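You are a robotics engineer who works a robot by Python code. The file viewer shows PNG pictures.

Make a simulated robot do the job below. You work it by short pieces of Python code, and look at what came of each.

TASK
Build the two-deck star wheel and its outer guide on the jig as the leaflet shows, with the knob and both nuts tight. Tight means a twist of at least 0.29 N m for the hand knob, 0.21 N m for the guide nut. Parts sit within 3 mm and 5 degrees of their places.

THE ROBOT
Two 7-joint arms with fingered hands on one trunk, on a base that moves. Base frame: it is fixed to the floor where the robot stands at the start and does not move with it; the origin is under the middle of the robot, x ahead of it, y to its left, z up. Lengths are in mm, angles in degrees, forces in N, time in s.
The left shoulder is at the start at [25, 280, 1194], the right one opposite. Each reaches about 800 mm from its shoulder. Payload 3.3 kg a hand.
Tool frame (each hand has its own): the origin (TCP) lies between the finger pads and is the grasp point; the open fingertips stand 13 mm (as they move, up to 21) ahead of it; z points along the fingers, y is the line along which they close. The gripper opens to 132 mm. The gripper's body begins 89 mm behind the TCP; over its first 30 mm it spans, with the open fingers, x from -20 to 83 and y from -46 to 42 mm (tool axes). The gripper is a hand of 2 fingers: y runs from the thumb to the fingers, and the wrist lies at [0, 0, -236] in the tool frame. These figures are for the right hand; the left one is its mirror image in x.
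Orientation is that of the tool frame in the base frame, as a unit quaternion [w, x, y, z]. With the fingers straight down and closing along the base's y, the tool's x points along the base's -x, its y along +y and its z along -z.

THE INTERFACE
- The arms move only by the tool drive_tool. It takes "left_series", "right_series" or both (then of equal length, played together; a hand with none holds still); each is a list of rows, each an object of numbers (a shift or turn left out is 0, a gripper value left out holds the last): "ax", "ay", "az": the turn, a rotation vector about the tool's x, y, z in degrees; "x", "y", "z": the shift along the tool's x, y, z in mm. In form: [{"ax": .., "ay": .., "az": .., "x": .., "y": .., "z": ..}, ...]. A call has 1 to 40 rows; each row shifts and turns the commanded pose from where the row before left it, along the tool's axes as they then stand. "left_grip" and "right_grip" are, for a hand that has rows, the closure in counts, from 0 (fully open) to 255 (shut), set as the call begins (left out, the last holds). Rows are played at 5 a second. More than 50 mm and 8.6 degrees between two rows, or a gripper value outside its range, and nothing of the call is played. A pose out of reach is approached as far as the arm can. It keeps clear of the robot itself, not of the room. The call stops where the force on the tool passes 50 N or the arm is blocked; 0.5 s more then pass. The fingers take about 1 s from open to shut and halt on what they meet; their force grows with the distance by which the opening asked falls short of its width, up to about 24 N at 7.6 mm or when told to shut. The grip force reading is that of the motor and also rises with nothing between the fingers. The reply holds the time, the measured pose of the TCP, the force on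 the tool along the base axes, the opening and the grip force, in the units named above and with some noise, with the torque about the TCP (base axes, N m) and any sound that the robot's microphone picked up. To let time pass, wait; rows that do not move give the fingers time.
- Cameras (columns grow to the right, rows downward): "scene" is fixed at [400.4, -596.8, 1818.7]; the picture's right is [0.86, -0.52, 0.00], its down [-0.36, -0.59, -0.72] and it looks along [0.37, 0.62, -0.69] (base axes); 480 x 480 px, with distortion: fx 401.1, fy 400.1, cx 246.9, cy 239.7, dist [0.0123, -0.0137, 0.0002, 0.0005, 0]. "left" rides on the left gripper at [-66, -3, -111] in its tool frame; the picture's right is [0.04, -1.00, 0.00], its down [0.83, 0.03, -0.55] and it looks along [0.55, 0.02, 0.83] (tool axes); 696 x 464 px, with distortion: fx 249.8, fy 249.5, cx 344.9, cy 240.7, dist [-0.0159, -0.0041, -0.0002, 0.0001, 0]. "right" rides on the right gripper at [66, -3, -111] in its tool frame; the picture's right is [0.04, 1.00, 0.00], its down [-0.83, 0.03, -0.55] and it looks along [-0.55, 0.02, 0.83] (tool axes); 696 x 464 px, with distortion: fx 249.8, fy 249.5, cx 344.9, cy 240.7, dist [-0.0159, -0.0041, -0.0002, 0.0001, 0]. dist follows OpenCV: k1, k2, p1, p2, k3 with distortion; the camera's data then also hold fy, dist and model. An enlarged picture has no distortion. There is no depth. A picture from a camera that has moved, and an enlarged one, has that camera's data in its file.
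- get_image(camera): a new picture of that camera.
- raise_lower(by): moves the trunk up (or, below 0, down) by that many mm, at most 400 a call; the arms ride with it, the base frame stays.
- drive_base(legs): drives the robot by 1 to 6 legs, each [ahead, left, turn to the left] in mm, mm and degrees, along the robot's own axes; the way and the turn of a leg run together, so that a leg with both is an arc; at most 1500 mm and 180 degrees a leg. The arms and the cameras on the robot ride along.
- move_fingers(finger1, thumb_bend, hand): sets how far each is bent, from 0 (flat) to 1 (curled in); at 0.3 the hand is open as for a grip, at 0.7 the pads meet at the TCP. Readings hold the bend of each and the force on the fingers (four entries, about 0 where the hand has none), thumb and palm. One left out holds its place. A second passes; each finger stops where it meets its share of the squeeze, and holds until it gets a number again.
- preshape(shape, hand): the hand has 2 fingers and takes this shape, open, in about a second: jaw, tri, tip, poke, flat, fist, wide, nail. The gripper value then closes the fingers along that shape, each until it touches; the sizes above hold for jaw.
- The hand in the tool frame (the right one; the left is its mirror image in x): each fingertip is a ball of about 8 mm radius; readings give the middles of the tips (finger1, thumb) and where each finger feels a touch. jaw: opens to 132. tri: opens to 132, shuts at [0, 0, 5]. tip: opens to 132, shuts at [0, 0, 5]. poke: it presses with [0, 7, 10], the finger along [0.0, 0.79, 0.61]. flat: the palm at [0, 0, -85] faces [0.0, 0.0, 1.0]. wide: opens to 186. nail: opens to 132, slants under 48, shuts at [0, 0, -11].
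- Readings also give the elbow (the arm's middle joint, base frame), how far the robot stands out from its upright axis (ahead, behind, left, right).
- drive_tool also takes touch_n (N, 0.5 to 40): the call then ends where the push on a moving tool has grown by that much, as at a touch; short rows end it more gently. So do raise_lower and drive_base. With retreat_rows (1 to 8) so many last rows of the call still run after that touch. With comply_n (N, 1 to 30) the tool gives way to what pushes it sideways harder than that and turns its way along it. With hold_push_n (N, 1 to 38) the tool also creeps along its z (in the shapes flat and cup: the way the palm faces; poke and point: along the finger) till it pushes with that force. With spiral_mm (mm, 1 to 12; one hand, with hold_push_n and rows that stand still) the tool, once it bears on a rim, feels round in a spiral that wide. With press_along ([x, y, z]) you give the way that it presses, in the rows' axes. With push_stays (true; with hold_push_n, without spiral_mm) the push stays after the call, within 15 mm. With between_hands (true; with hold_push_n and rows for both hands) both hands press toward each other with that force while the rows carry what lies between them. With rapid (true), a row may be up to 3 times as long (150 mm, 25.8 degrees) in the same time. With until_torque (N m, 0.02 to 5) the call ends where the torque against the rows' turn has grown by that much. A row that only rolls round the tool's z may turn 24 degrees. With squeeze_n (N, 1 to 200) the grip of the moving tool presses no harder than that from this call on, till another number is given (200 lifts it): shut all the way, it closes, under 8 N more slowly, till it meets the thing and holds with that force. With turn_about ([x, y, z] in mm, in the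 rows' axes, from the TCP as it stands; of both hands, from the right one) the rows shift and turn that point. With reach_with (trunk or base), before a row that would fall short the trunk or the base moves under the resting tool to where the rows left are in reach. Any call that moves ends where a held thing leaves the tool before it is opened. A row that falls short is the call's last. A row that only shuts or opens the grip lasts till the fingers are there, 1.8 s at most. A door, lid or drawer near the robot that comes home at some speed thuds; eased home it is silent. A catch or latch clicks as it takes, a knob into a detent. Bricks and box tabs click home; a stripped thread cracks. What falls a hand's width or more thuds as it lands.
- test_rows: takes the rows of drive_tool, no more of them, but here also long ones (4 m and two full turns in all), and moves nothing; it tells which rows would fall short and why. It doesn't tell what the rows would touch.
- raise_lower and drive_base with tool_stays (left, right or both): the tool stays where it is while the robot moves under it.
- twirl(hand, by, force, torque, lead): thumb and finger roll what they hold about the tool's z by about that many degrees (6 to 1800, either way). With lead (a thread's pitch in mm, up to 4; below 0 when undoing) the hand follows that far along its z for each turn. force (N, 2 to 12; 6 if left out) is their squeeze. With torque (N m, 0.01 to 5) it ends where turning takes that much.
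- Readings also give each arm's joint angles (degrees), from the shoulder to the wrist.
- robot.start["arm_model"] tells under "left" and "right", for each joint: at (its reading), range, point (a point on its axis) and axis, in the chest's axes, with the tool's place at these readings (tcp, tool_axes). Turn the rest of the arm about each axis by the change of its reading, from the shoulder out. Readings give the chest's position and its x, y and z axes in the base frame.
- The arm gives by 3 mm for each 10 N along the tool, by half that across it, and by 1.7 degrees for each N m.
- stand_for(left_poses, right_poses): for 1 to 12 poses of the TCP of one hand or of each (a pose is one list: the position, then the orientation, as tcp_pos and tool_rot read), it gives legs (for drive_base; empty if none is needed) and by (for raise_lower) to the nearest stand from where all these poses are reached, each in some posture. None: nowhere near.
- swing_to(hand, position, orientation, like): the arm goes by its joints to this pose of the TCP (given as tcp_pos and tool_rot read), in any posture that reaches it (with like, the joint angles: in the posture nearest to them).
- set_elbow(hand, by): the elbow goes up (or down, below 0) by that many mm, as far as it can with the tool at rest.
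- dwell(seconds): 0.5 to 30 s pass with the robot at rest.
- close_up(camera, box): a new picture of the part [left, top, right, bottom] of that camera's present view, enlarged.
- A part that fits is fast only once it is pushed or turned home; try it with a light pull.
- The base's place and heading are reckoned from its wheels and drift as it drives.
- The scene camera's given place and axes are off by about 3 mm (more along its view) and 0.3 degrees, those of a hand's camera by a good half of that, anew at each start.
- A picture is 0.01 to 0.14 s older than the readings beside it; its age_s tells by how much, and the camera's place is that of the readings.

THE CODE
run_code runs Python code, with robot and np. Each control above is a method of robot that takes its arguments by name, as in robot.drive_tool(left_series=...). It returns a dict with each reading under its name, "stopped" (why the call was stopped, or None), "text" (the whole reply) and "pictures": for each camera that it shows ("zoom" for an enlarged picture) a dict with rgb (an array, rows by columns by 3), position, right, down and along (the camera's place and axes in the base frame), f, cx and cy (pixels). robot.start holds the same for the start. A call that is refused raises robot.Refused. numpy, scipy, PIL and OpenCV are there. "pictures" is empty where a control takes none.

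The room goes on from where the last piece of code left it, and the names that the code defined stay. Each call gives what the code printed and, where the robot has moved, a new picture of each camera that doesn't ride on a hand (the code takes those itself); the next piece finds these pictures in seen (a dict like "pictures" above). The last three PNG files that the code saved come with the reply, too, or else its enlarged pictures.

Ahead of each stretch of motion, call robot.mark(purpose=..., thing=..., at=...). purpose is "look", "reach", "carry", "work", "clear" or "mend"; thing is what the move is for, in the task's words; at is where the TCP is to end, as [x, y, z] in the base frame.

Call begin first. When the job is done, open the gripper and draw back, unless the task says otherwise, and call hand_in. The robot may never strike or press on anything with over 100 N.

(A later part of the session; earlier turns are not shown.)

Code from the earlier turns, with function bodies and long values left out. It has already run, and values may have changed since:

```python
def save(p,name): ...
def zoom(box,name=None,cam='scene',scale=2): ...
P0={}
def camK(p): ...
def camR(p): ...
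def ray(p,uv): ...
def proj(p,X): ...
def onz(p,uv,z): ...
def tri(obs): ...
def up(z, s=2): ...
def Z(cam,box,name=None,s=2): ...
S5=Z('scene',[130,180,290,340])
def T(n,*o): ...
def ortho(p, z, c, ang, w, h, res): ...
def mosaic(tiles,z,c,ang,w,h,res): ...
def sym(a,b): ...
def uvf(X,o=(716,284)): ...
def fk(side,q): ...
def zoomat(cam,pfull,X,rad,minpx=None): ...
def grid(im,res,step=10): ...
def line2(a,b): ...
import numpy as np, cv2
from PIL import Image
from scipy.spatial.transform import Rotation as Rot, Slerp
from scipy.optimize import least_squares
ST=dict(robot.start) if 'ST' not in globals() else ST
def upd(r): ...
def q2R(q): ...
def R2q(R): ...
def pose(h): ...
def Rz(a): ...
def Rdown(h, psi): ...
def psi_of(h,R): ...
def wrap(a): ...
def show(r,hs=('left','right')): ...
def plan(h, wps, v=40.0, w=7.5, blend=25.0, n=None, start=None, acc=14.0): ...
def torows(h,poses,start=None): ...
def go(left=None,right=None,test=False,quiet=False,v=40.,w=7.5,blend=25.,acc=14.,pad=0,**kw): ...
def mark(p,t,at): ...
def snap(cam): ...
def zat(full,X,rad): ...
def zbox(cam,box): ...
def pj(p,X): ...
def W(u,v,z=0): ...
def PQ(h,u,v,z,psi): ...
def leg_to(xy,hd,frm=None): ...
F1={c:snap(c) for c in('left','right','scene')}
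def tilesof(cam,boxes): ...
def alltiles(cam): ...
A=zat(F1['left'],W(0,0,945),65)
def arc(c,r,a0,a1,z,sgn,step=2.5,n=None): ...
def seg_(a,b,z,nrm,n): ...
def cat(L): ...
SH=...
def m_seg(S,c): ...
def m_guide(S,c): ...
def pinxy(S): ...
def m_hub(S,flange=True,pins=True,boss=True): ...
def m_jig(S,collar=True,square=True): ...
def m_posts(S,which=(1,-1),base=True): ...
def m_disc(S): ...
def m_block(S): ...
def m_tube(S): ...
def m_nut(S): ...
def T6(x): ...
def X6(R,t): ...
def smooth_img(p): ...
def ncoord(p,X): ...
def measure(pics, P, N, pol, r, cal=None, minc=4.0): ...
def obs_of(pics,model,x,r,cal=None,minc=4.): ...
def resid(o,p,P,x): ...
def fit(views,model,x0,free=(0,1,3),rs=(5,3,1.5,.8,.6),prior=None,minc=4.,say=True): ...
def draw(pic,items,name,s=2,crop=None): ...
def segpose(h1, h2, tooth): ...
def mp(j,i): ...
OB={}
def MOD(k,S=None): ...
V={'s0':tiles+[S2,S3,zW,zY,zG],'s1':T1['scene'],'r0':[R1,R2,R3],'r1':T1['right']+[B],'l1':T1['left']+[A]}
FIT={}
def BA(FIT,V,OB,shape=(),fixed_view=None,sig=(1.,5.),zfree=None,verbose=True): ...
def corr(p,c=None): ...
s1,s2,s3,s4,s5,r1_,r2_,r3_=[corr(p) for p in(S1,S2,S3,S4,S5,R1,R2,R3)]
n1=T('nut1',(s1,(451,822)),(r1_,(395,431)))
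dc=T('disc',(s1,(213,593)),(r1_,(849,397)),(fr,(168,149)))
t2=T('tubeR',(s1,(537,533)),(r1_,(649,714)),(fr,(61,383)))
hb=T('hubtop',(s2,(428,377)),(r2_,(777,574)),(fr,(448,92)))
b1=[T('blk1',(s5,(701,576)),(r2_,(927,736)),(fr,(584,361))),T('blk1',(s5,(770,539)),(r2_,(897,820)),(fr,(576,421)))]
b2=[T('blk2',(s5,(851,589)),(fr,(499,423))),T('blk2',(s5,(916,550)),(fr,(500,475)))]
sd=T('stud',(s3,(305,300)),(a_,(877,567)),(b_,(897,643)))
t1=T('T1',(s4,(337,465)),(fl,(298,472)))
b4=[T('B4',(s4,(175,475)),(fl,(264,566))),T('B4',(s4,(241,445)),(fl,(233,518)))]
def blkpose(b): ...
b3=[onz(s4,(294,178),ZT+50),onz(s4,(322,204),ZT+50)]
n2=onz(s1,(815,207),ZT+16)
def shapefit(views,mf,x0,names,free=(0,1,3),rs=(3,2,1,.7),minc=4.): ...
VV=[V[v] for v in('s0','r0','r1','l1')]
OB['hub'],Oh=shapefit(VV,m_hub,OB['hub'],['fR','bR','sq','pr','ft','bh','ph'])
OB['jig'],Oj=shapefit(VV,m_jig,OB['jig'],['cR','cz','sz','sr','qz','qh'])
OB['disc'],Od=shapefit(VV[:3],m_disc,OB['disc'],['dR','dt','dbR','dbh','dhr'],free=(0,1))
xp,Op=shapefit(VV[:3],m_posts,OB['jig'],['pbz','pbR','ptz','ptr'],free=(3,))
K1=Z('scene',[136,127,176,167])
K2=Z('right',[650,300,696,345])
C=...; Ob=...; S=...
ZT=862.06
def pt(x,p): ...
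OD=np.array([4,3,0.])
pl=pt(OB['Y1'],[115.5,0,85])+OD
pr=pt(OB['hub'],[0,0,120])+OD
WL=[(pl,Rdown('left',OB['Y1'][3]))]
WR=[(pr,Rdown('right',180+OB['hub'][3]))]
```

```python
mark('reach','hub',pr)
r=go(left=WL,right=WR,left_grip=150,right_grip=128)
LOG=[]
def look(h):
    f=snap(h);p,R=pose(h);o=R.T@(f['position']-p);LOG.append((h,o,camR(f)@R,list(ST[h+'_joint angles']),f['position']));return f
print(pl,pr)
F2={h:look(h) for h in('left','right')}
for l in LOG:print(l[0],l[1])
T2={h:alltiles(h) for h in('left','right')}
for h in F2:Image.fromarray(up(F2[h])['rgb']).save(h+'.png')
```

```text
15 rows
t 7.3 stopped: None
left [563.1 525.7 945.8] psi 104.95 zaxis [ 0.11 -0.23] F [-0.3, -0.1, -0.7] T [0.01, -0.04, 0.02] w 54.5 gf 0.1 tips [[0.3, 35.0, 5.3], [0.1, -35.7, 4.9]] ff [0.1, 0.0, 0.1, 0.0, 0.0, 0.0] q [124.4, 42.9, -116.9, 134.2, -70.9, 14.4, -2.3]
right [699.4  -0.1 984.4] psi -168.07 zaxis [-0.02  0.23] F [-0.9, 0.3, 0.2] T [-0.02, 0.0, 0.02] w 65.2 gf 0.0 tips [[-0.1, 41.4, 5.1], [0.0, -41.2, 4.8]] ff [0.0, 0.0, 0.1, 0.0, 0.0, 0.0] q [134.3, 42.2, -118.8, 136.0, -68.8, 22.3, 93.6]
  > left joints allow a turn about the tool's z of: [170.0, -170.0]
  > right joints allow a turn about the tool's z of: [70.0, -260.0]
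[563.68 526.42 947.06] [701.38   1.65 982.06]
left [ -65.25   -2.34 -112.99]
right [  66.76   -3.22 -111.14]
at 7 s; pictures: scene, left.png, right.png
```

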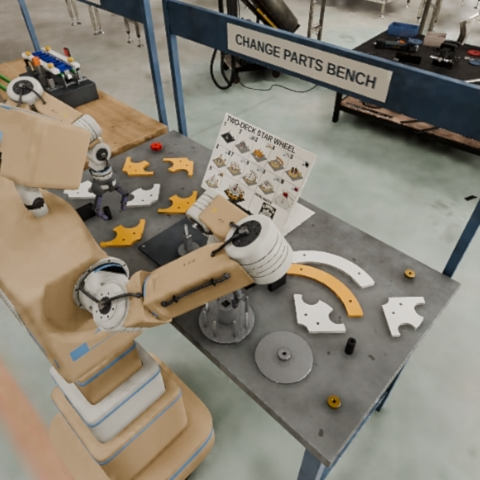

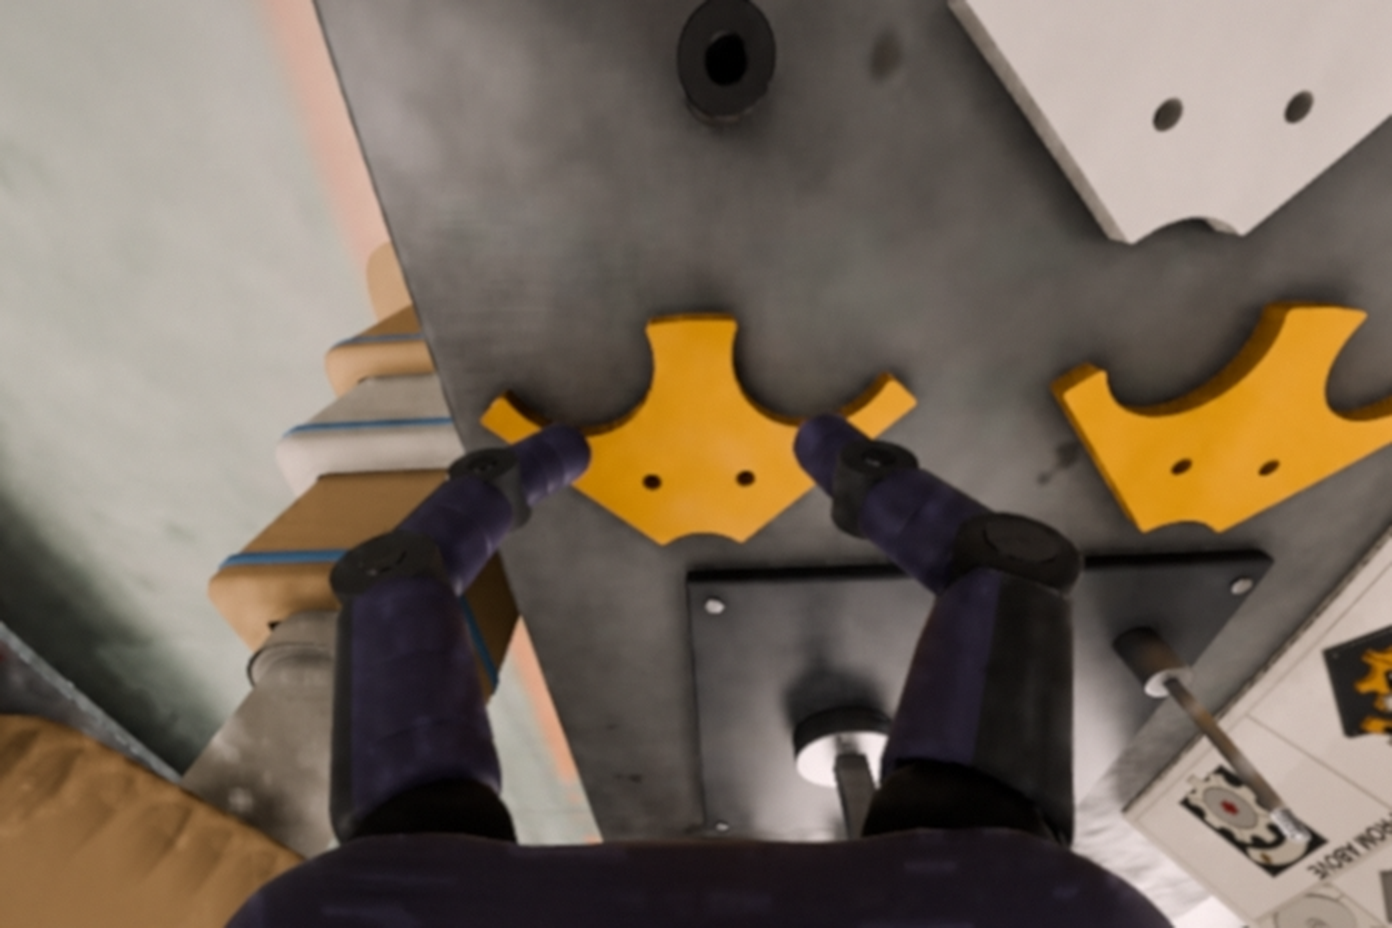

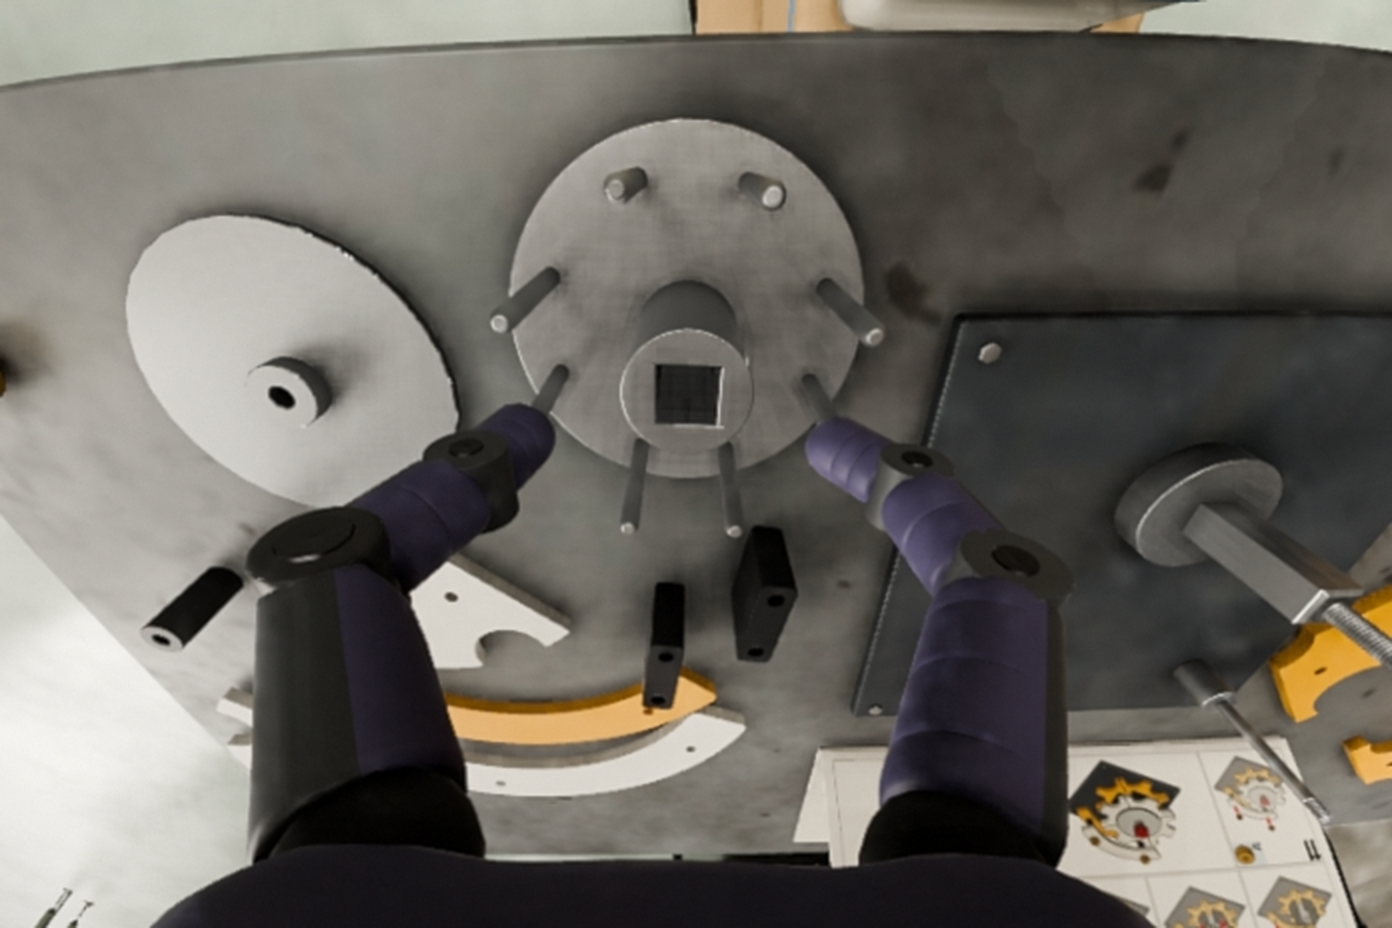

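```python
def localise(pics,keys,c0,rs=(4,2.5,1.5,.8,.6),obj=None,say=True):
    obj=obj or OB;c=np.array(c0,float);M={k:MOD(k) for k in keys}
    for r in rs:
        O={k:obs_of(pics,M[k],obj[k],r,c) for k in keys}
        def f(y):
            p=corr(pics[0],y);return np.r_[np.concatenate([resid(O[k],p,M[k][0],obj[k])/np.maximum(O[k]['d']/300,.6) for k in keys]),(y-c0)*[.3,.3,.3,.02,.02,.02]]
        s=least_squares(f,c,loss='cauchy',f_scale=max(r/6,.08));c=s.x
    if say:print('rot',c[:3].round(3),'t cam',c[3:],'t world',camR(pics[0]).T@c[3:],len(s.fun),np.median(np.abs(s.fun)).round(3))
    return c,O
V['r2']=T2['right'];V['l2']=T2['left']
C['r2'],Or=localise(V['r2'],['hub','disc','jig','W1','GY','GW','posts'],C['r1'])
c0=C['l1'].copy();c0[3:]=camR(V['l2'][0])@np.array([-3,-3,2.7])
C['l2'],Ol=localise(V['l2'],['Y1','Y2','W3','posts'],c0)
for v in('r0','r1','l1'):print(v,C[v][:3].round(3),camR(V[v][0]).T@C[v][3:])
for h,v,O in(('right','r2',Or),('left','l2',Ol)):
    F2[h]['c']=C[v];draw(F2[h],[(MOD(k),OB[k],O[k]) for k in O],h+'.png')
```

```text
rot [-0.11  0.13  0.  ] t cam [ 0.9  -2.55 -1.02] t world [-2.82  0.22 -0.56] 893 0.082
rot [-0.02  0.25 -0.02] t cam [-3.59  0.24 -2.  ] t world [-3.7   0.11  1.79] 522 0.058
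r0 [-0.17 -0.03  0.06] [ 0.32  3.84 -2.59]
r1 [-0.13  0.04 -0.05] [-2.53 -0.51 -0.57]
l1 [0.09 0.39 0.03] [-1.84 -3.92  2.77]
at 7 s; pictures: right.png, left.png
```

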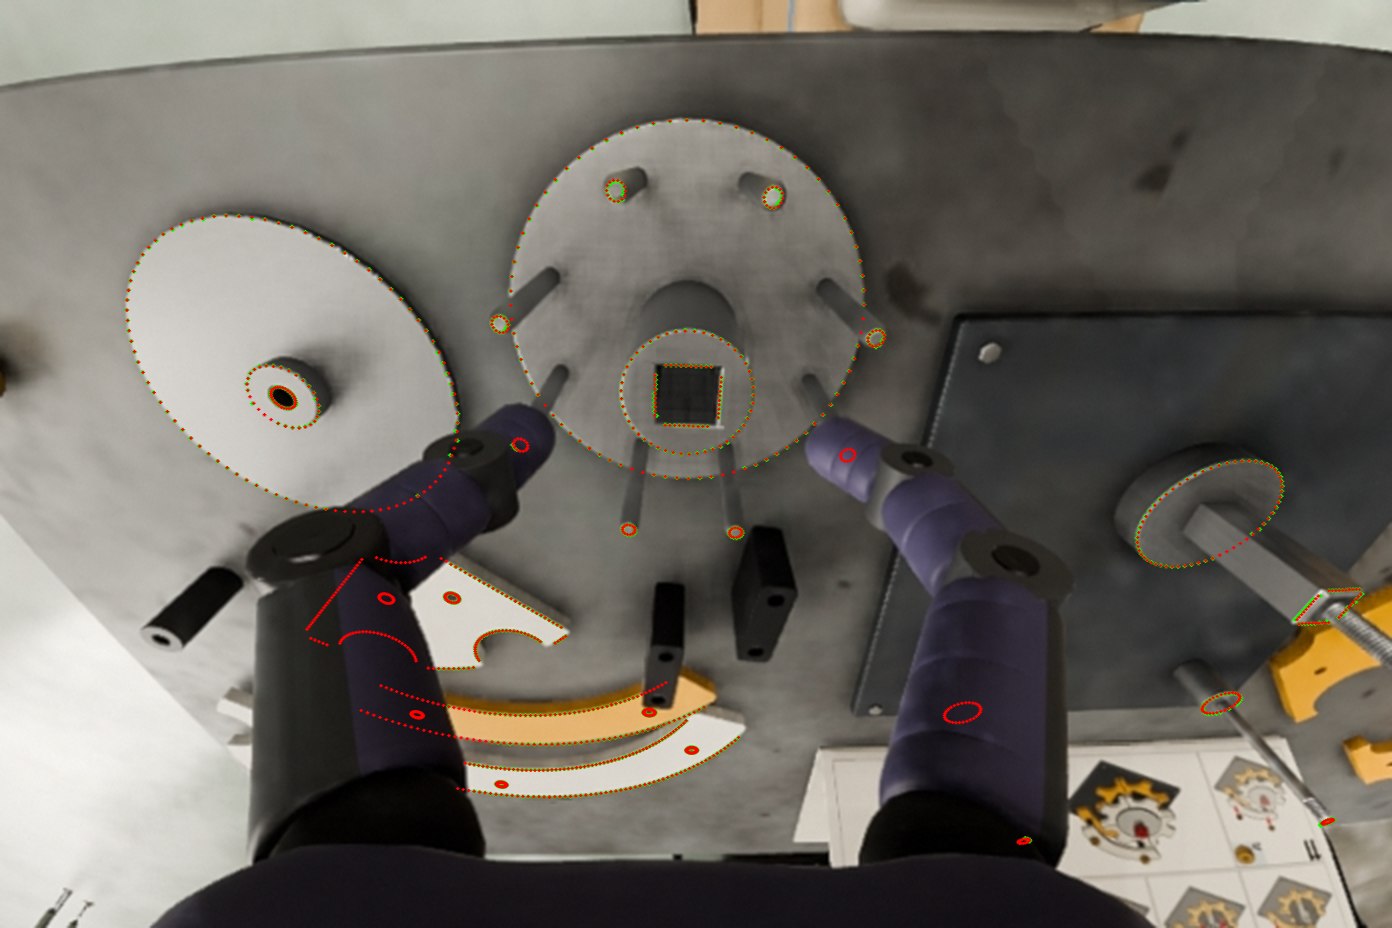

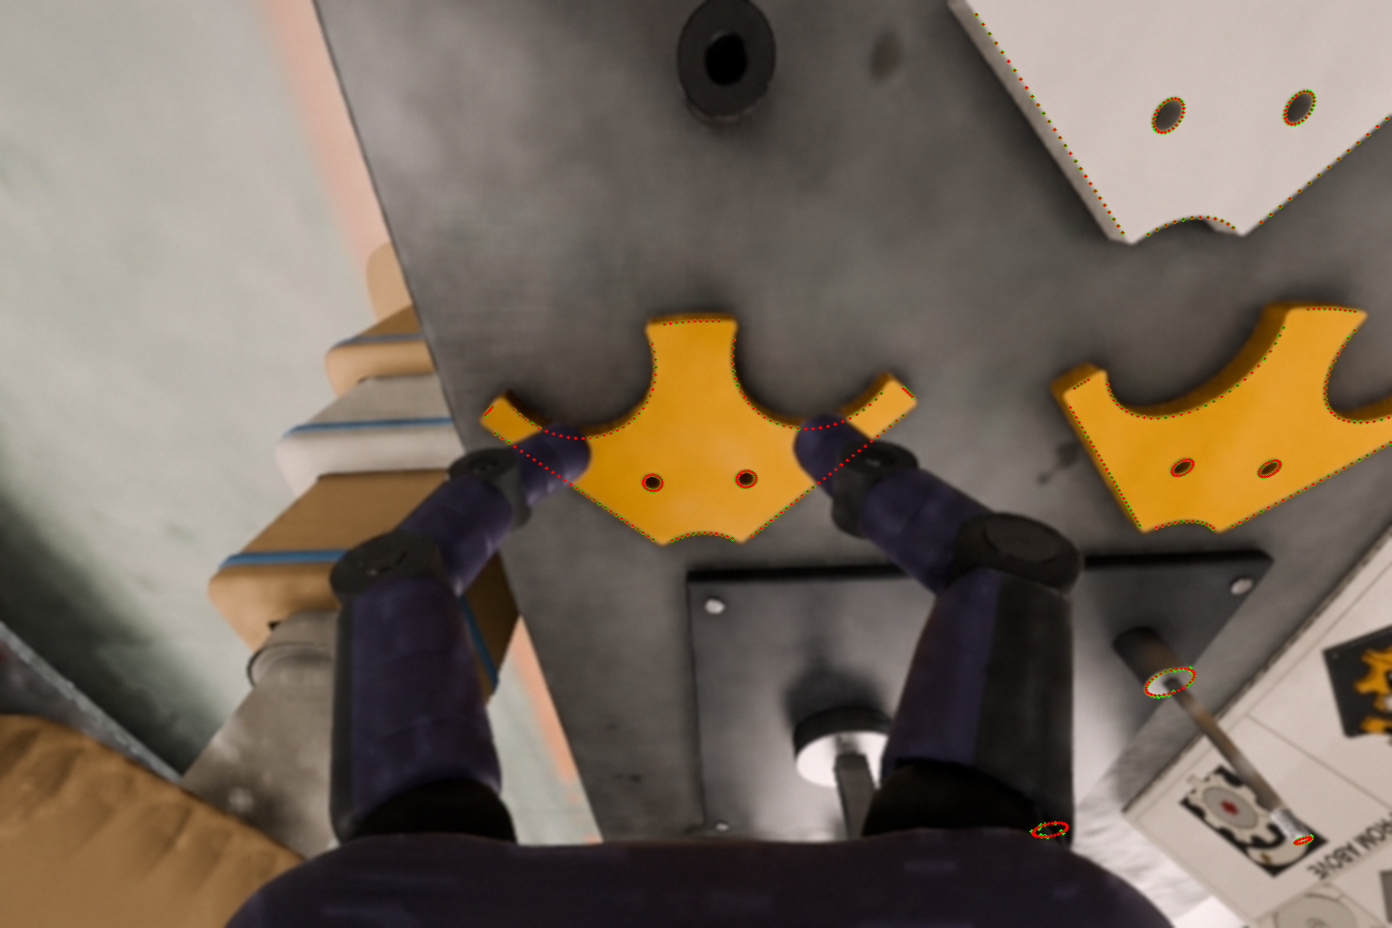

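```python
for v in('r2','l2'):
    for p in V[v]:p['c']=C[v]
lib3 = r'''
def m_plate(S):
    z=S['jz'];a,b,c=S['ja'],S['jb'],S['jc'];L=[]
    L.append((*seg_((-a,-c+8),(-a,c-8),z,(-1,0),40),0));L.append((*seg_((b,-c+8),(b,c-8),z,(1,0),40),0))
    for s in(1,-1):
        L.append((*seg_((-a+8,s*c),(b-8,s*c),z,(0,s),40),0))
        for x in(S['jx0'],S['jx1']):L.append((*arc((x,s*S['jy']),S['jr'],0,360,S['jbz'],1,n=24),2))
    return cat(L)
def MOD(k,S=None):
    S=S or SH
    if k=='plate':return m_plate(S)
    if k=='pins':return m_hub(S,False,True,False)
    if k=='hubtop':return m_hub(S,False,True,True)
    if k=='stud':return m_jig(S,False,False)
    if k=='ptips':return m_posts(S,base=False)
    if k=='knob':return m_knob(S)
    if k[0] in 'YW':return m_seg(S,k[0])
    if k[0]=='G':return m_guide(S,k[1])
    return dict(h=m_hub,j=m_jig,p=m_posts,d=m_disc,B=m_block,T=m_tube,N=m_nut)[k[0]](S)
def OBJ(k): return OB[dict(pins='hub',hubtop='hub',stud='jig',ptips='posts').get(k,k)]
def o2m(p,R=None):
    Q=Rz(OM[2]);c=np.array([717,283,0.]);q=Q@(np.array(p,float)-c)+c+[OM[0],OM[1],0]
    return q if R is None else (q,Q@R)
def m2o(p):
    c=np.array([717,283,0.]);return Rz(-OM[2])@(np.array(p,float)-c-[OM[0],OM[1],0])+c
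def rdpose(h): return o2m(*pose(h))
def setpose(pics,pos,R):
    for p in pics:
        if 'given' not in p:p['given']=(np.array(p['position']),camR(p))
        p['position']=np.array(pos);p['right'],p['down'],p['along']=R;p['c']=np.zeros(6)
def cam_of(h,T): return T[0]+T[1]@HE[h][0],HE[h][1]@T[1].T
def tool_of(h,pos,Rc):
    R=Rc.T@HE[h][1];return pos-R@HE[h][0],R
def fmask(h):
    # capsules of the fingers, in camera coordinates
    t,M=HE[h];caps=[]
    for tip in ST[h+'_fingertips']:
        s=np.sign(tip[1]) or 1;ty=abs(tip[1]);py=58+ty*.12
        ch=[(np.array([0,s*ty,tip[2]]),10.5),(np.array([0,s*(ty*.55+py*.45),-18]),14),(np.array([0,s*py,-46]),18),(np.array([0,s*36,-92]),22)]
        for (a,ra),(b,rb) in zip(ch[:-1],ch[1:]):
            for f in np.linspace(0,1,8):caps.append([*(M@(a*(1-f)+b*f-t)),ra*(1-f)+rb*f])
    return np.array(caps)
_measure0=measure if '_measure0' not in globals() else _measure0
def measure(pics,P,N,pol,r,cal=None,minc=4.):
    s,w,px=_measure0(pics,P,N,pol,r,cal,minc)
    if 'caps' in pics[0]:
        p=corr(pics[0],cal);c=(P-p['position'])@camR(p).T;d=np.linalg.norm(c,axis=1);u=c/d[:,None];K=pics[0]['caps']
        t=np.minimum(u@K[:,:3].T,d[:,None]);dist=np.linalg.norm(u[:,None]*t[...,None]-K[None,:,:3],axis=2)
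        w=w*(dist>K[:,3]).all(1)*(c[:,1]/c[:,2]<.70)
    return s,w,px
def view(h,extra=(),tiles_=True):
    # full picture first, then tiles; the pose is guessed from the readings
    f=look(h);g=(np.array(f['position']),camR(f));pics=[f]+(alltiles(h) if tiles_ else [])
    pos,Rt=o2m(g[0],g[1].T);R=Rt@HG[h][1];p=pos-R@HG[h][0]
    p=(p+rdpose(h)[0])/2;RD[h]=(p,R);pc,Rc=cam_of(h,(p,R))
    setpose([f],pc,Rc)
    for Xp,rad in extra:
        if 0<pj(f,Xp)[0]<696 and 0<pj(f,Xp)[1]<464:pics.append(zat(f,Xp,rad))
    setpose(pics,pc,Rc);K=fmask(h)
    for q in pics:q['caps']=K
    return pics
def loc(h,pics,keys,rs=(4,2.5,1.5,.8,.6),sig=(.15,1.5),wts={},name=None,setom=False):
    c=np.zeros(6);M={k:MOD(k) for k in keys}
    for r in rs:
        O={k:obs_of(pics,M[k],OBJ(k),r,c,1.5 if k[0] in 'BT' else 4.) for k in keys}
        def f(y,split=False):
            p=corr(pics[0],y);E=[resid(O[k],p,M[k][0],OBJ(k))/np.maximum(O[k]['d']/300,.6)*wts.get(k,1) for k in keys]
            if split:return E
            return np.r_[np.concatenate(E),y[:3]/sig[0]*.1,y[3:]/sig[1]*.1]
        s=least_squares(f,c,loss='cauchy',f_scale=max(r/6,.08));c=s.x
    q=corr(pics[0],c);E=f(c,True);setpose(pics,q['position'],camR(q));T=tool_of(h,q['position'],camR(q))
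    dr=np.degrees(Rot.from_matrix(T[1]@RD[h][1].T).as_rotvec())
    print('loc',h,T[0],'psi %.2f'%psi_of(h,T[1]),'lean',(T[1][:2,2]*57.3),'| -readings',T[0]-RD[h][0],dr,'| -planned',T[0]-TP[h][0],'|',{k:(len(e),round(float(np.median(np.abs(e))),2) if len(e) else None) for k,e in zip(keys,E)})
    LL.append((STAND,h,T,RD[h],OM.copy()));TP[h]=T
    if setom:
        po=m2o(RD[h][0]);OM[2]+=dr[2];OM[:2]+=(T[0]-o2m(po))[:2];print('OM',OM)
    if name:draw(pics[0],[(M[k],OBJ(k),O[k]) for k in keys],name)
    return O
def mv(left=None,right=None,test=False,quiet=False,v=40.,w=7.5,blend=25.,acc=14.,pad=0,**kw):
    W_={h:x for h,x in(('left',left),('right',right)) if x is not None}
    N=max(len(plan(h,x,v,w,blend,acc=acc,start=TP[h])) for h,x in W_.items())
    A={h+'_series':torows(h,plan(h,x,v,w,blend,n=N,acc=acc,start=TP[h]),start=TP[h])+[dict(x=0)]*pad for h,x in W_.items()}
    if test:
        r=robot.test_rows(**A);print(N,'rows;','; '.join(l for l in r['text'].split('\n') if 'fingertips' not in l));return r
    r=upd(robot.drive_tool(**A,**kw))
    for h,x in W_.items():
        TP[h]=(np.array(x[-1][0],float),x[-1][1])
        if r['stopped'] or 'hold_push_n' in kw or 'comply_n' in kw or np.linalg.norm(rdpose(h)[0]-TP[h][0])>5:TP[h]=rdpose(h)
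    if not quiet: print(N,'rows',end=' ');show(r,tuple(W_))
    return r
def show(r,hs=('left','right')):
    print('t',r.get('t'),'stopped:',r.get('stopped'))
    for h in hs:
        p,R=rdpose(h)
        print(h,p,'psi %.1f'%psi_of(h,R),'F',ST[h+'_force'],'T',ST[h+'_torque'],'w',ST[h+'_gripper_width'],'gf',ST[h+'_grip_force'],'tips',ST[h+'_fingertips'],'ff',ST[h+'_finger forces'][::4],'q',[round(a) for a in ST[h+'_joint angles']])
    known=('t:','left_','right_','trunk travel','robot x','stands out','chest ')
    for l in r.get('text','').split('\n'):
        if not l.startswith(known) or (':' in l and l.split(':')[0] not in robot.start): print('  >',l)
def mark(p,t,at): robot.mark(purpose=p,thing=t,at=[float(round(a,1)) for a in m2o(at)])
def rel(h,x):
    R,t=T6(x);p,Q=TP[h];return Q.T@R,Q.T@(t-p)
def held(h,g,T=None):
    p,Q=T or TP[h];return X6(Q@g[0],p+Q@g[1])
def tool_for(g,x):
    R,t=T6(x);Q=R@g[0].T;return t-Q@g[1],Q
def upz(T,d): return (T[0]+[0,0,d],T[1])
'''
open('lib3.py','w').write(lib3);exec(lib3)
OM=np.array([-4.8,-2.8,0.]);STAND=1;LL=[];RD={};TP={};HE={};HG={}
for h,t,dl,v in(('left',(-68.1,-4.5,-113.7),(0.03,0.32,0),'l2'),('right',(63.4,-0.9,-110.3),(-0.14,0.07,0),'r2')):
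    M=camR(P0[h])@q2R([0,0,1,0]);HG[h]=(np.array([66. if h=='right' else -66.,-3,-111]),M)
    HE[h]=(np.array(t),Rot.from_rotvec(np.radians(dl)).as_matrix()@M)
    q=corr(V[v][0]);TP[h]=tool_of(h,q['position'],camR(q));print(h,TP[h][0],psi_of(h,TP[h][1]),TP[h][1][:2,2]*57.3,rdpose(h)[0],np.degrees(Rot.from_matrix([l for l in LOG if l[0]==h][0][2]@M.T).as_rotvec()))
SH.update(jz=10.,ja=108.,jb=202.,jc=150.,jx0=-96.,jx1=190.,jy=137.,jr=4.5,jbz=14.)
s5=corr(S5);J=OB['posts']
for uv,z in [((49,402),10),((403,692),10),((811,378),10),((82,395),14),((403,656),14),((778,373),14)]:print(Rz(-J[3])@(onz(s5,uv,ZT+z)-J[:3]))
```

```text
left [558.   522.64 946.8 ] 104.95820618131897 [ 0.08 -0.16] [558.3 522.9 945.8] [-0.03  0.08  0.03]
right [693.86  -2.78 984.73] -168.15256646339765 [0.01 0.31] [694.6  -2.9 984.4] [ 0.02 -0.07 -0.12]
[-96.74 148.01  10.  ]
[ -97.18 -147.48   10.  ]
[ 207.86 -147.44   10.  ]
[-82.79 135.37  14.  ]
[ -83.94 -133.09   14.  ]
[ 195.03 -133.95   14.  ]
at 7 s; pictures: none, as the robot has not moved
```

```python
SH.update(ja=97.,jb=208.,jc=147.5,jx0=-83.,jx1=195.,jy=134.)
OB['plate'],Opl=shapefit([V[v] for v in('s0','r0','r1','l1','r2','l2')],m_plate,OB['posts'],['ja','jb','jc','jx0','jx1','jy','jr','jz','jbz'],free=(1,3),minc=3)
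G=(pt(OB['hub'],[0,0,80-12]),Rdown('right',180+OB['hub'][3]))
mark('reach','hub',G[0])
r=mv(right=[G],v=25,acc=10)
pc=view('right');O=loc('right',pc,['hub','disc','plate','W1'],name='a.png');print(G[0])
```

```text
[717.87 286.17 862.06  15.32   0.     0.  ] {'ja': 97.62, 'jb': 208.87, 'jc': 149.03, 'jx0': -84.7, 'jx1': 195.14, 'jy': 135.02, 'jr': 4.41, 'jz': 10.94, 'jbz': 14.51} 1161 0.215
5 rows t 8.6 stopped: None
right [697.8  -0.8 930.9] psi -168.2 F [-0.5, 0.0, -0.1] T [-0.01, 0.0, -0.01] w 65.2 gf 0.0 tips [[-0.1, 41.4, 5.1], [0.0, -41.2, 4.8]] ff [0.0, 0.1] q [125, 40, -123, 135, -65, 11, 94]
  > right joints allow a turn about the tool's z of: [80.0, -260.0]
loc right [696.9   -0.92 930.78] psi -168.18 lean [ 0.03 -0.14] | -readings [-0.8  -0.41 -0.25] [ 0.08 -0.   -0.14] | -planned [-0.47  0.43  0.72] | {'hub': (229, 0.22), 'disc': (119, 0.16), 'plate': (65, 0.13), 'W1': (0, None)}
[697.38  -1.35 930.06]
at 9 s; pictures: scene, a.png
```

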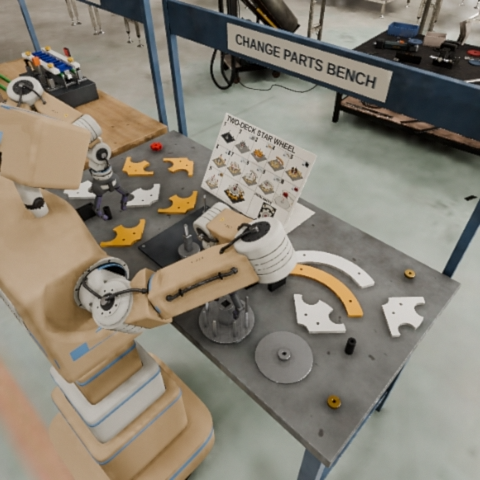

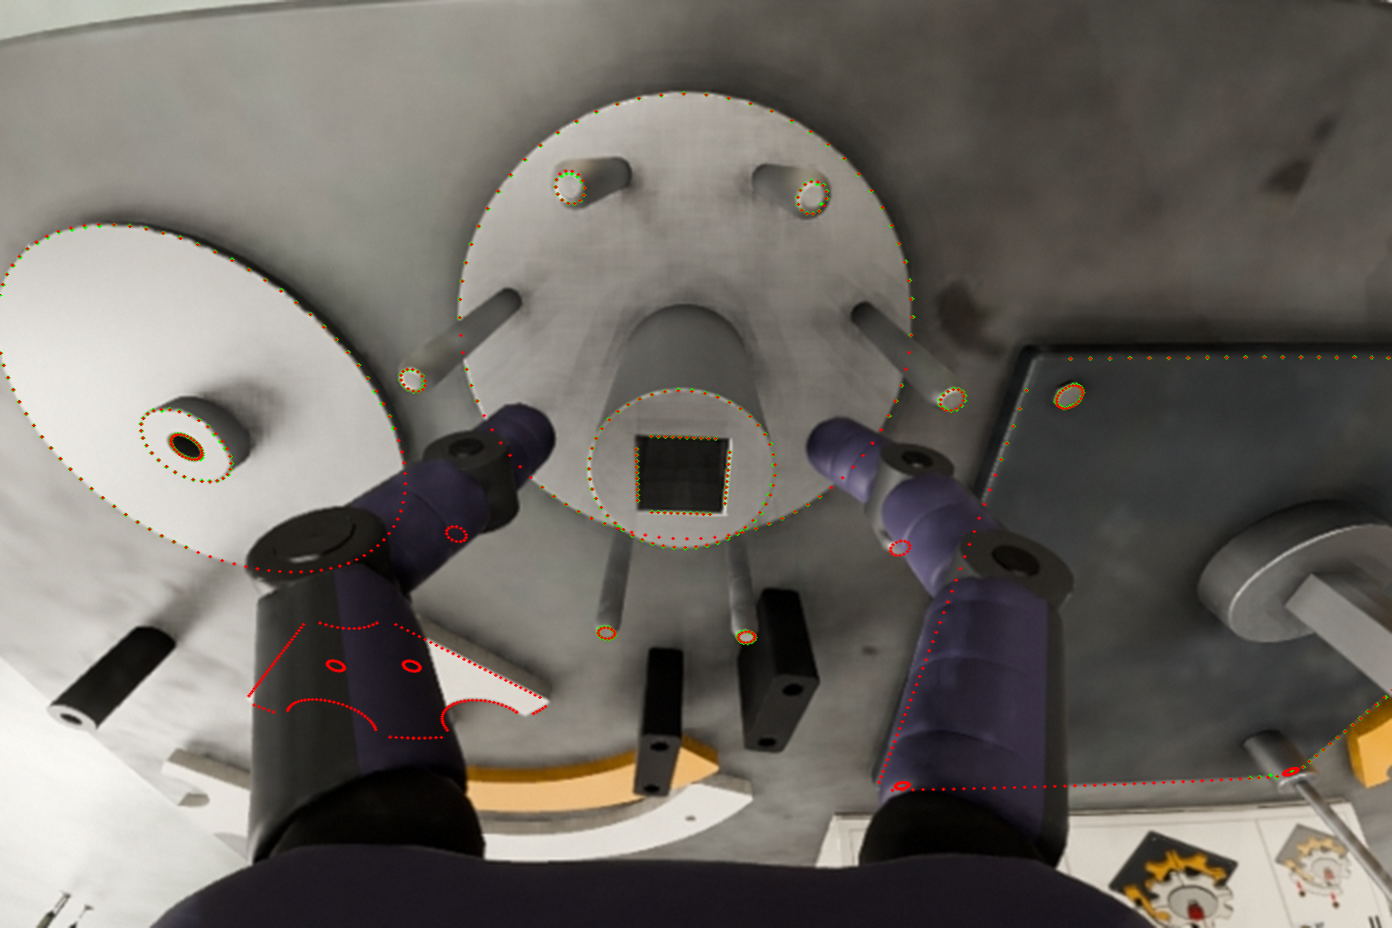

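```python
def grip(h,c,n=1,**kw):
    r=upd(robot.drive_tool(**{h+'_series':[dict(x=0)]*n,h+'_grip':c},**kw));show(r,(h,));return r
r=grip('right',255)
print([ (k,v) for k,v in r.items() if 'touch' in k or 'bend' in k or 'finger f' in k])
pc=view('right');O=loc('right',pc,['disc','plate'])
xh,Oh_=fit(pc,MOD('hub'),OB['hub'],free=(0,1,2,3,4,5),rs=(2.5,1.5,.8,.6));gh=rel('right',xh);print(gh[1])
draw(pc[0],[(MOD('hub'),xh,Oh_[0])],'a.png');
```

```text
t 10.2 stopped: None
right [698.   -1.  930.5] psi -168.0 F [-0.9, -0.2, 0.7] T [0.06, 0.05, 0.11] w 37.5 gf 23.9 tips [[-0.5, 27.6, 5.6], [0.1, -26.1, 4.2]] ff [22.4, 22.5] q [125, 40, -123, 135, -65, 11, 94]
  > left_mean force: [0.15, 0.01, -0.17]
  > right_mean force: [-0.17, -0.16, -0.14]
  > right_touch: [[0.5, 21.9, 4.7], [1.4, -21.3, 4.1]]
  > right joints allow a turn about the tool's z of: [80.0, -260.0]
[('left_bend', [0.54, 0.53]), ('left_finger forces', [0.0, 0.0, 0.0, 0.1, 0.0, 0.0]), ('right_bend', [0.59, 0.59]), ('right_finger forces', [22.4, 0.0, 0.0, 0.0, 22.5, 0.0]), ('right_touch', [[0.5, 21.9, 4.7], [1.4, -21.3, 4.1]])]
loc right [697.24  -1.29 930.53] psi -168.05 lean [-0.08 -0.14] | -readings [-0.65 -0.57 -0.11] [ 0.06  0.12 -0.13] | -planned [ 0.34 -0.37 -0.26] | {'disc': (120, 0.13), 'plate': (66, 0.1)}
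fit [697.59  -1.39 862.23  11.98  -0.08   0.03] n 226/280 inl 190 med 0.103
[-0.45 -0.03 68.3 ]
at 10 s; pictures: scene, a.png
```

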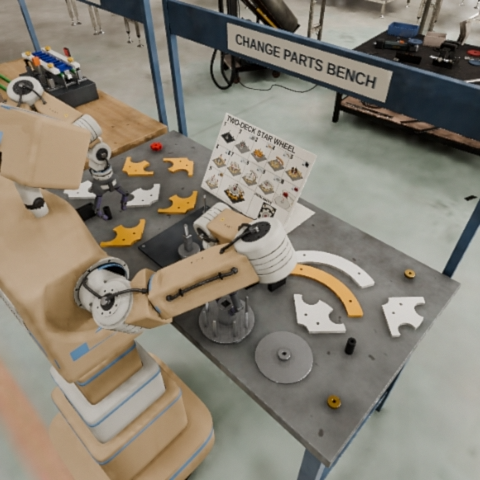

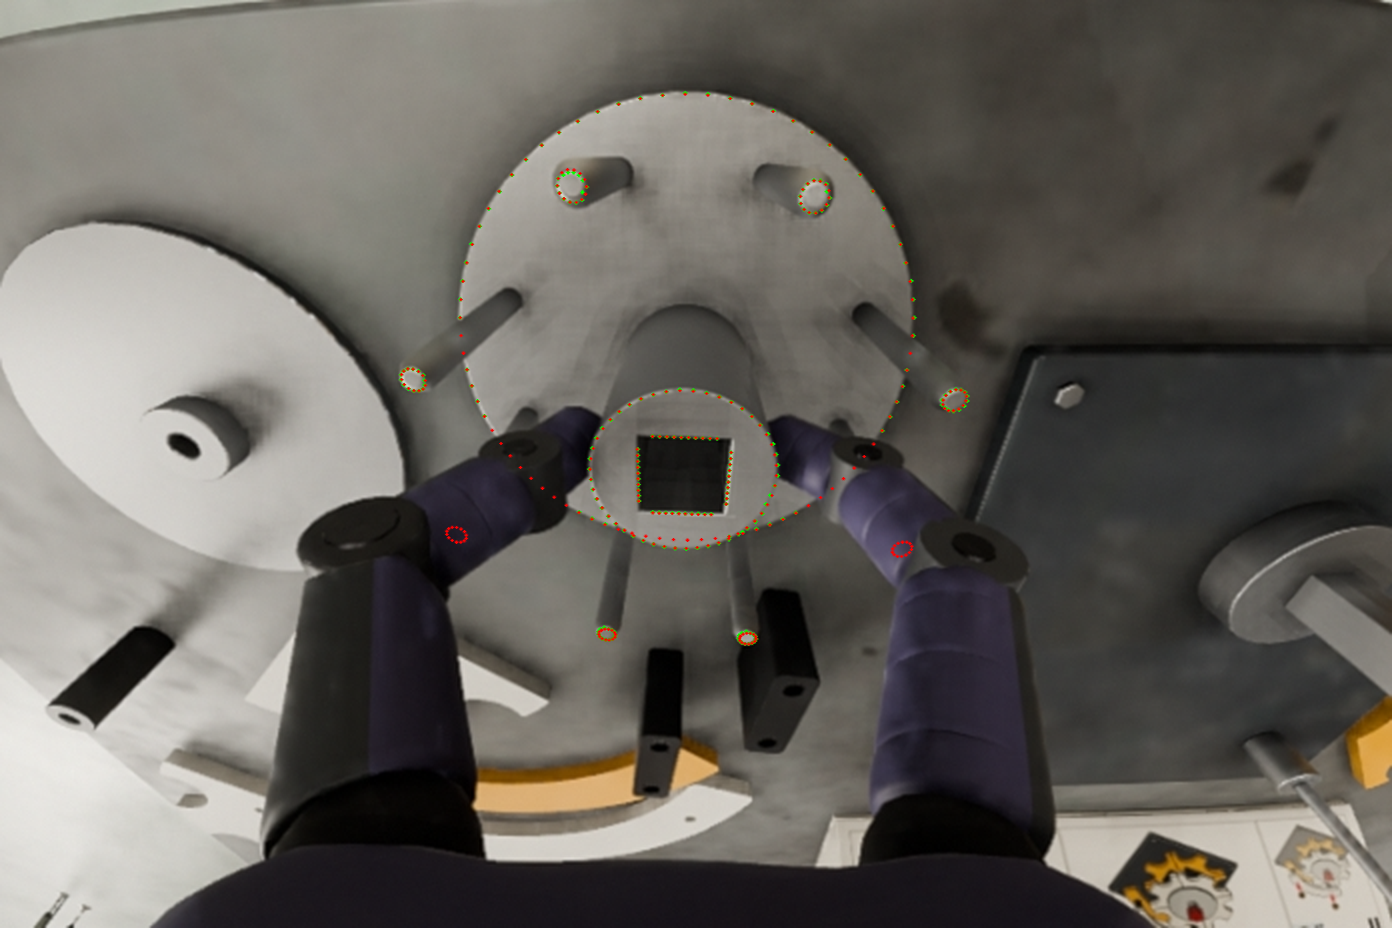

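```python
J=OB['jig'].copy();J[3]=15.35;OB['jig']=J
tg=tool_for(gh,[J[0],J[1],ZT+148,J[3]])
mark('carry','hub',tool_for(gh,[J[0],J[1],ZT+30,J[3]])[0])
r=mv(right=[upz(TP['right'],45)],v=18,acc=6)
pc=view('right');O=loc('right',pc,['disc','plate','jig'])
xh,Oh_=fit(pc,MOD('hub'),held('right',gh),free=(0,1,2,3,4,5),rs=(2.5,1.5,.8,.6));gh=rel('right',xh);print(gh[1])
```

```text
6 rows t 11.8 stopped: None
right [697.9  -1.2 974.1] psi -168.1 F [0.0, 0.1, -7.4] T [0.02, -0.01, 0.01] w 37.4 gf 24.0 tips [[-0.5, 27.6, 5.6], [0.1, -26.1, 4.2]] ff [22.1, 22.0] q [132, 41, -120, 135, -68, 20, 94]
  > right_touch: [[0.0, 21.6, 5.8], [-0.3, -20.6, 2.9]]
  > right joints allow a turn about the tool's z of: [80.0, -260.0]
loc right [697.73  -2.45 974.64] psi -168.18 lean [-0.02 -0.13] | -readings [ 0.33 -0.77 -0.1 ] [ 0.01  0.03 -0.07] | -planned [ 0.49 -1.16 -0.89] | {'disc': (120, 0.13), 'plate': (94, 0.14), 'jig': (90, 0.21)}
fit [697.73  -2.99 905.81  11.32   0.31  -0.26] n 226/280 inl 186 med 0.102
[ 0.05 -0.38 68.83]
at 12 s; pictures: scene, 292_zoom.png, 293_zoom.png, 294_zoom.png
```

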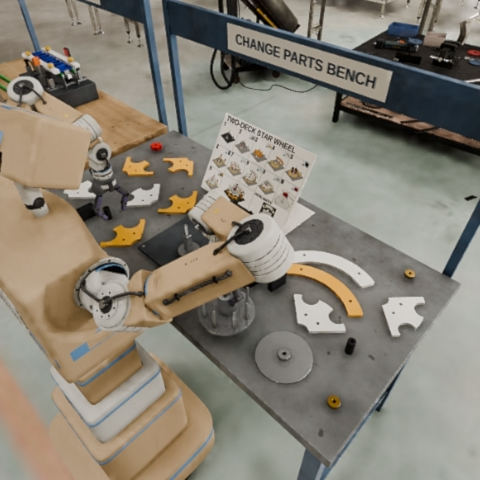

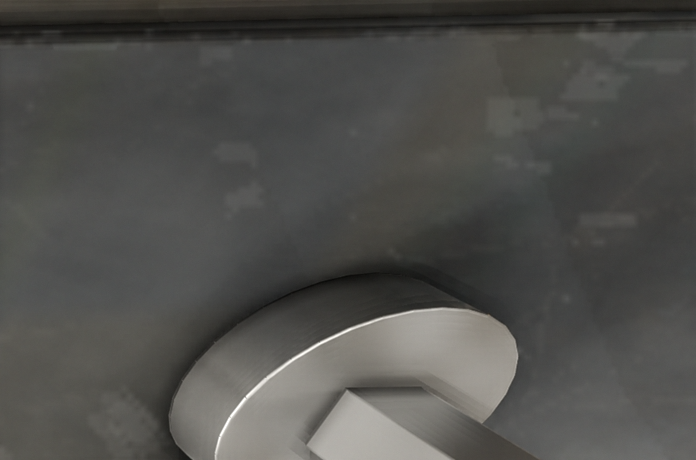

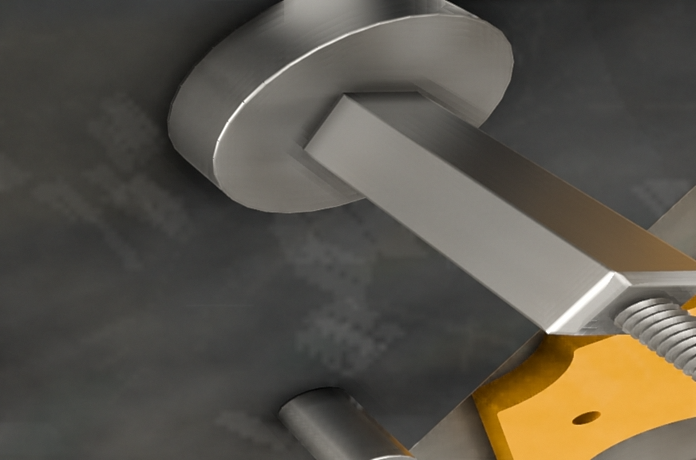

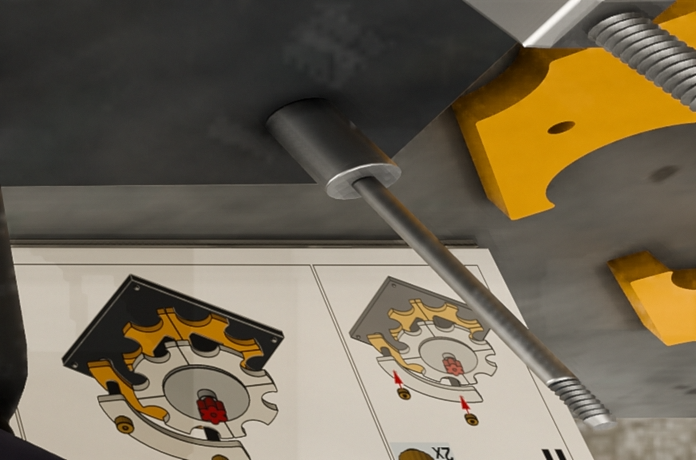

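```python
tg=tool_for(gh,[J[0],J[1],ZT+146,J[3]])
d=TP['right'][0]-tg[0];d[2]=0;d/=np.linalg.norm(d)
WP=[(tg[0]+d*125+[0,0,4],tg[1]),tg]
mv(right=WP,test=True)
r=mv(right=WP,v=35,acc=9,blend=30)
pc=view('right');O=loc('right',pc,['plate','posts','Y1','Y2','B1','B2','GY','GW','W1'])
xh,Oh_=fit(pc,MOD('hub'),held('right',gh),free=(0,1,2,3,4,5),rs=(2.5,1.5,.8,.6));gh=rel('right',xh);print(gh[1],J)
draw(pc[0],[(MOD('hub'),xh,Oh_[0])]+[(MOD(k),OBJ(k),O[k]) for k in O],'a.png');
```

```text
11 rows; right hand would fall short: row 10, 11 (row 10: the arm would meet the robot's body; short by 13.0 mm and 0.0 degrees; the last pose is in reach with the trunk moved by 100.0 mm; with reach_with the robot looks for a place from which the rows are in reach)
14 rows t 15.4 stopped: None
right [ 715.5  267.9 1076.4] psi -163.9 F [0.0, 0.4, -7.9] T [0.04, 0.0, -0.03] w 37.4 gf 24.0 tips [[-0.5, 27.6, 5.6], [0.1, -26.1, 4.2]] ff [21.7, 21.7] q [136, -13, -116, 73, -68, 52, 85]
  > right_touch: [[-0.1, 21.7, 5.2], [-0.2, -21.1, 4.5]]
  > right hand out of reach, approached as far as the arm can: row 12 (row 12: the arm would meet the robot's body; short by 4.0 mm and 0.0 degrees)
  > right joints allow a turn about the tool's z of: [30.0, -160.0]
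loc right [ 717.25  268.35 1077.19] psi -163.97 lean [0.22 0.12] | -readings [ 0.84  0.15 -0.21] [ 0.12  0.06 -0.07] | -planned [1.75 0.45 0.79] | {'plate': (167, 0.12), 'posts': (66, 0.12), 'Y1': (178, 0.06), 'Y2': (47, 0.03), 'B1': (116, 0.18), 'B2': (113, 0.11), 'GY': (86, 0.04), 'GW': (4, 0.12), 'W1': (163, 0.04)}
fit [ 717.45  267.82 1008.02   15.      0.28   -0.23] n 222/280 inl 172 med 0.113
[ 0.24 -0.64 69.17] [718.09 286.24 862.06  15.35   0.     0.  ]
at 15 s; pictures: scene, a.png
```

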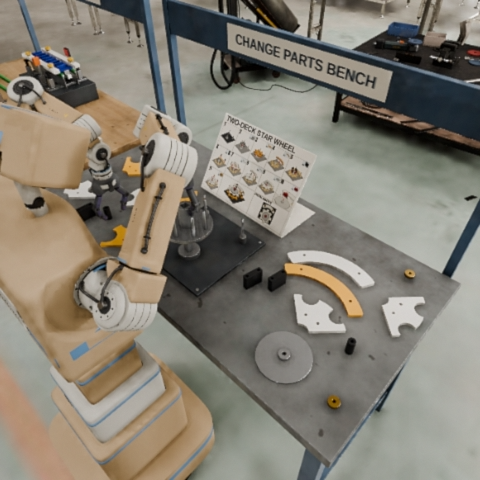

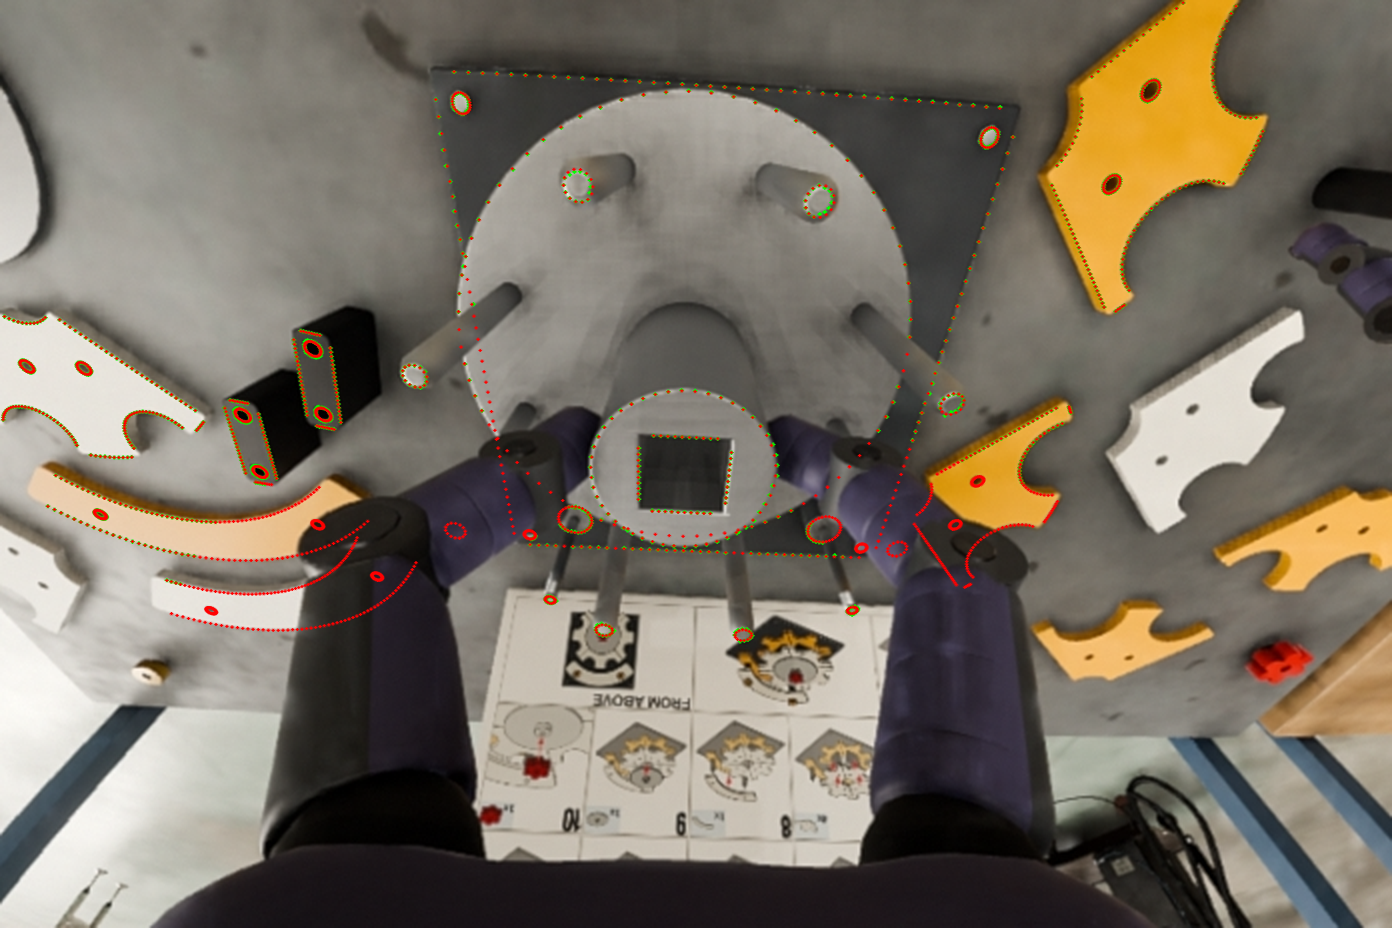

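```python
print(ST['right_elbow'],ST['chest position'],ST['right_joint angles'],ST['left_elbow'])
tg=tool_for(gh,[J[0],J[1],ZT+142,J[3]])
mv(right=[tg],test=True);mv(right=[tg,upz(tg,-112)],test=True,blend=0)
mv(right=[upz(tg,-6)],test=True)
def PQm(T): 
    p=m2o(T[0]);return [float(a) for a in p]+R2q(Rz(-OM[2])@T[1])
print(robot.stand_for(right_poses=[PQm(tg),PQm(upz(tg,-112))])['text'])
Image.fromarray(zbox('scene',[0,80,280,360])['rgb']).save('a.png')
```

```text
[622.3, 61.6, 1381.8] [358.2, 189.4, 1193.7] [136.2, -12.9, -115.6, 72.6, -68.5, 51.6, 84.8] [442.5, 685.7, 1309.4]
3 rows; right hand would fall short: row 2, 3 (row 2: the arm would meet the robot's body; short by 10.0 mm and 0.0 degrees; the last pose is in reach with the trunk moved by 100.0 mm; with reach_with the robot looks for a place from which the rows are in reach)
7 rows; right hand would fall short: row 2 (row 2: the arm would meet the robot's body; short by 14.0 mm and 0.0 degrees; another posture of the arm reaches the last pose; with reach_with the robot looks for a place from which the rows are in reach)
3 rows; right hand would fall short: row 2, 3 (row 2: the arm would meet the robot's body; short by 11.0 mm and 0.0 degrees; the last pose is in reach with the trunk moved by 100.0 mm; with reach_with the robot looks for a place from which the rows are in reach)
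legs: [[75.0, 0.0, 0.0]]
by: 0.0
at 15 s; pictures: scene, a.png
```

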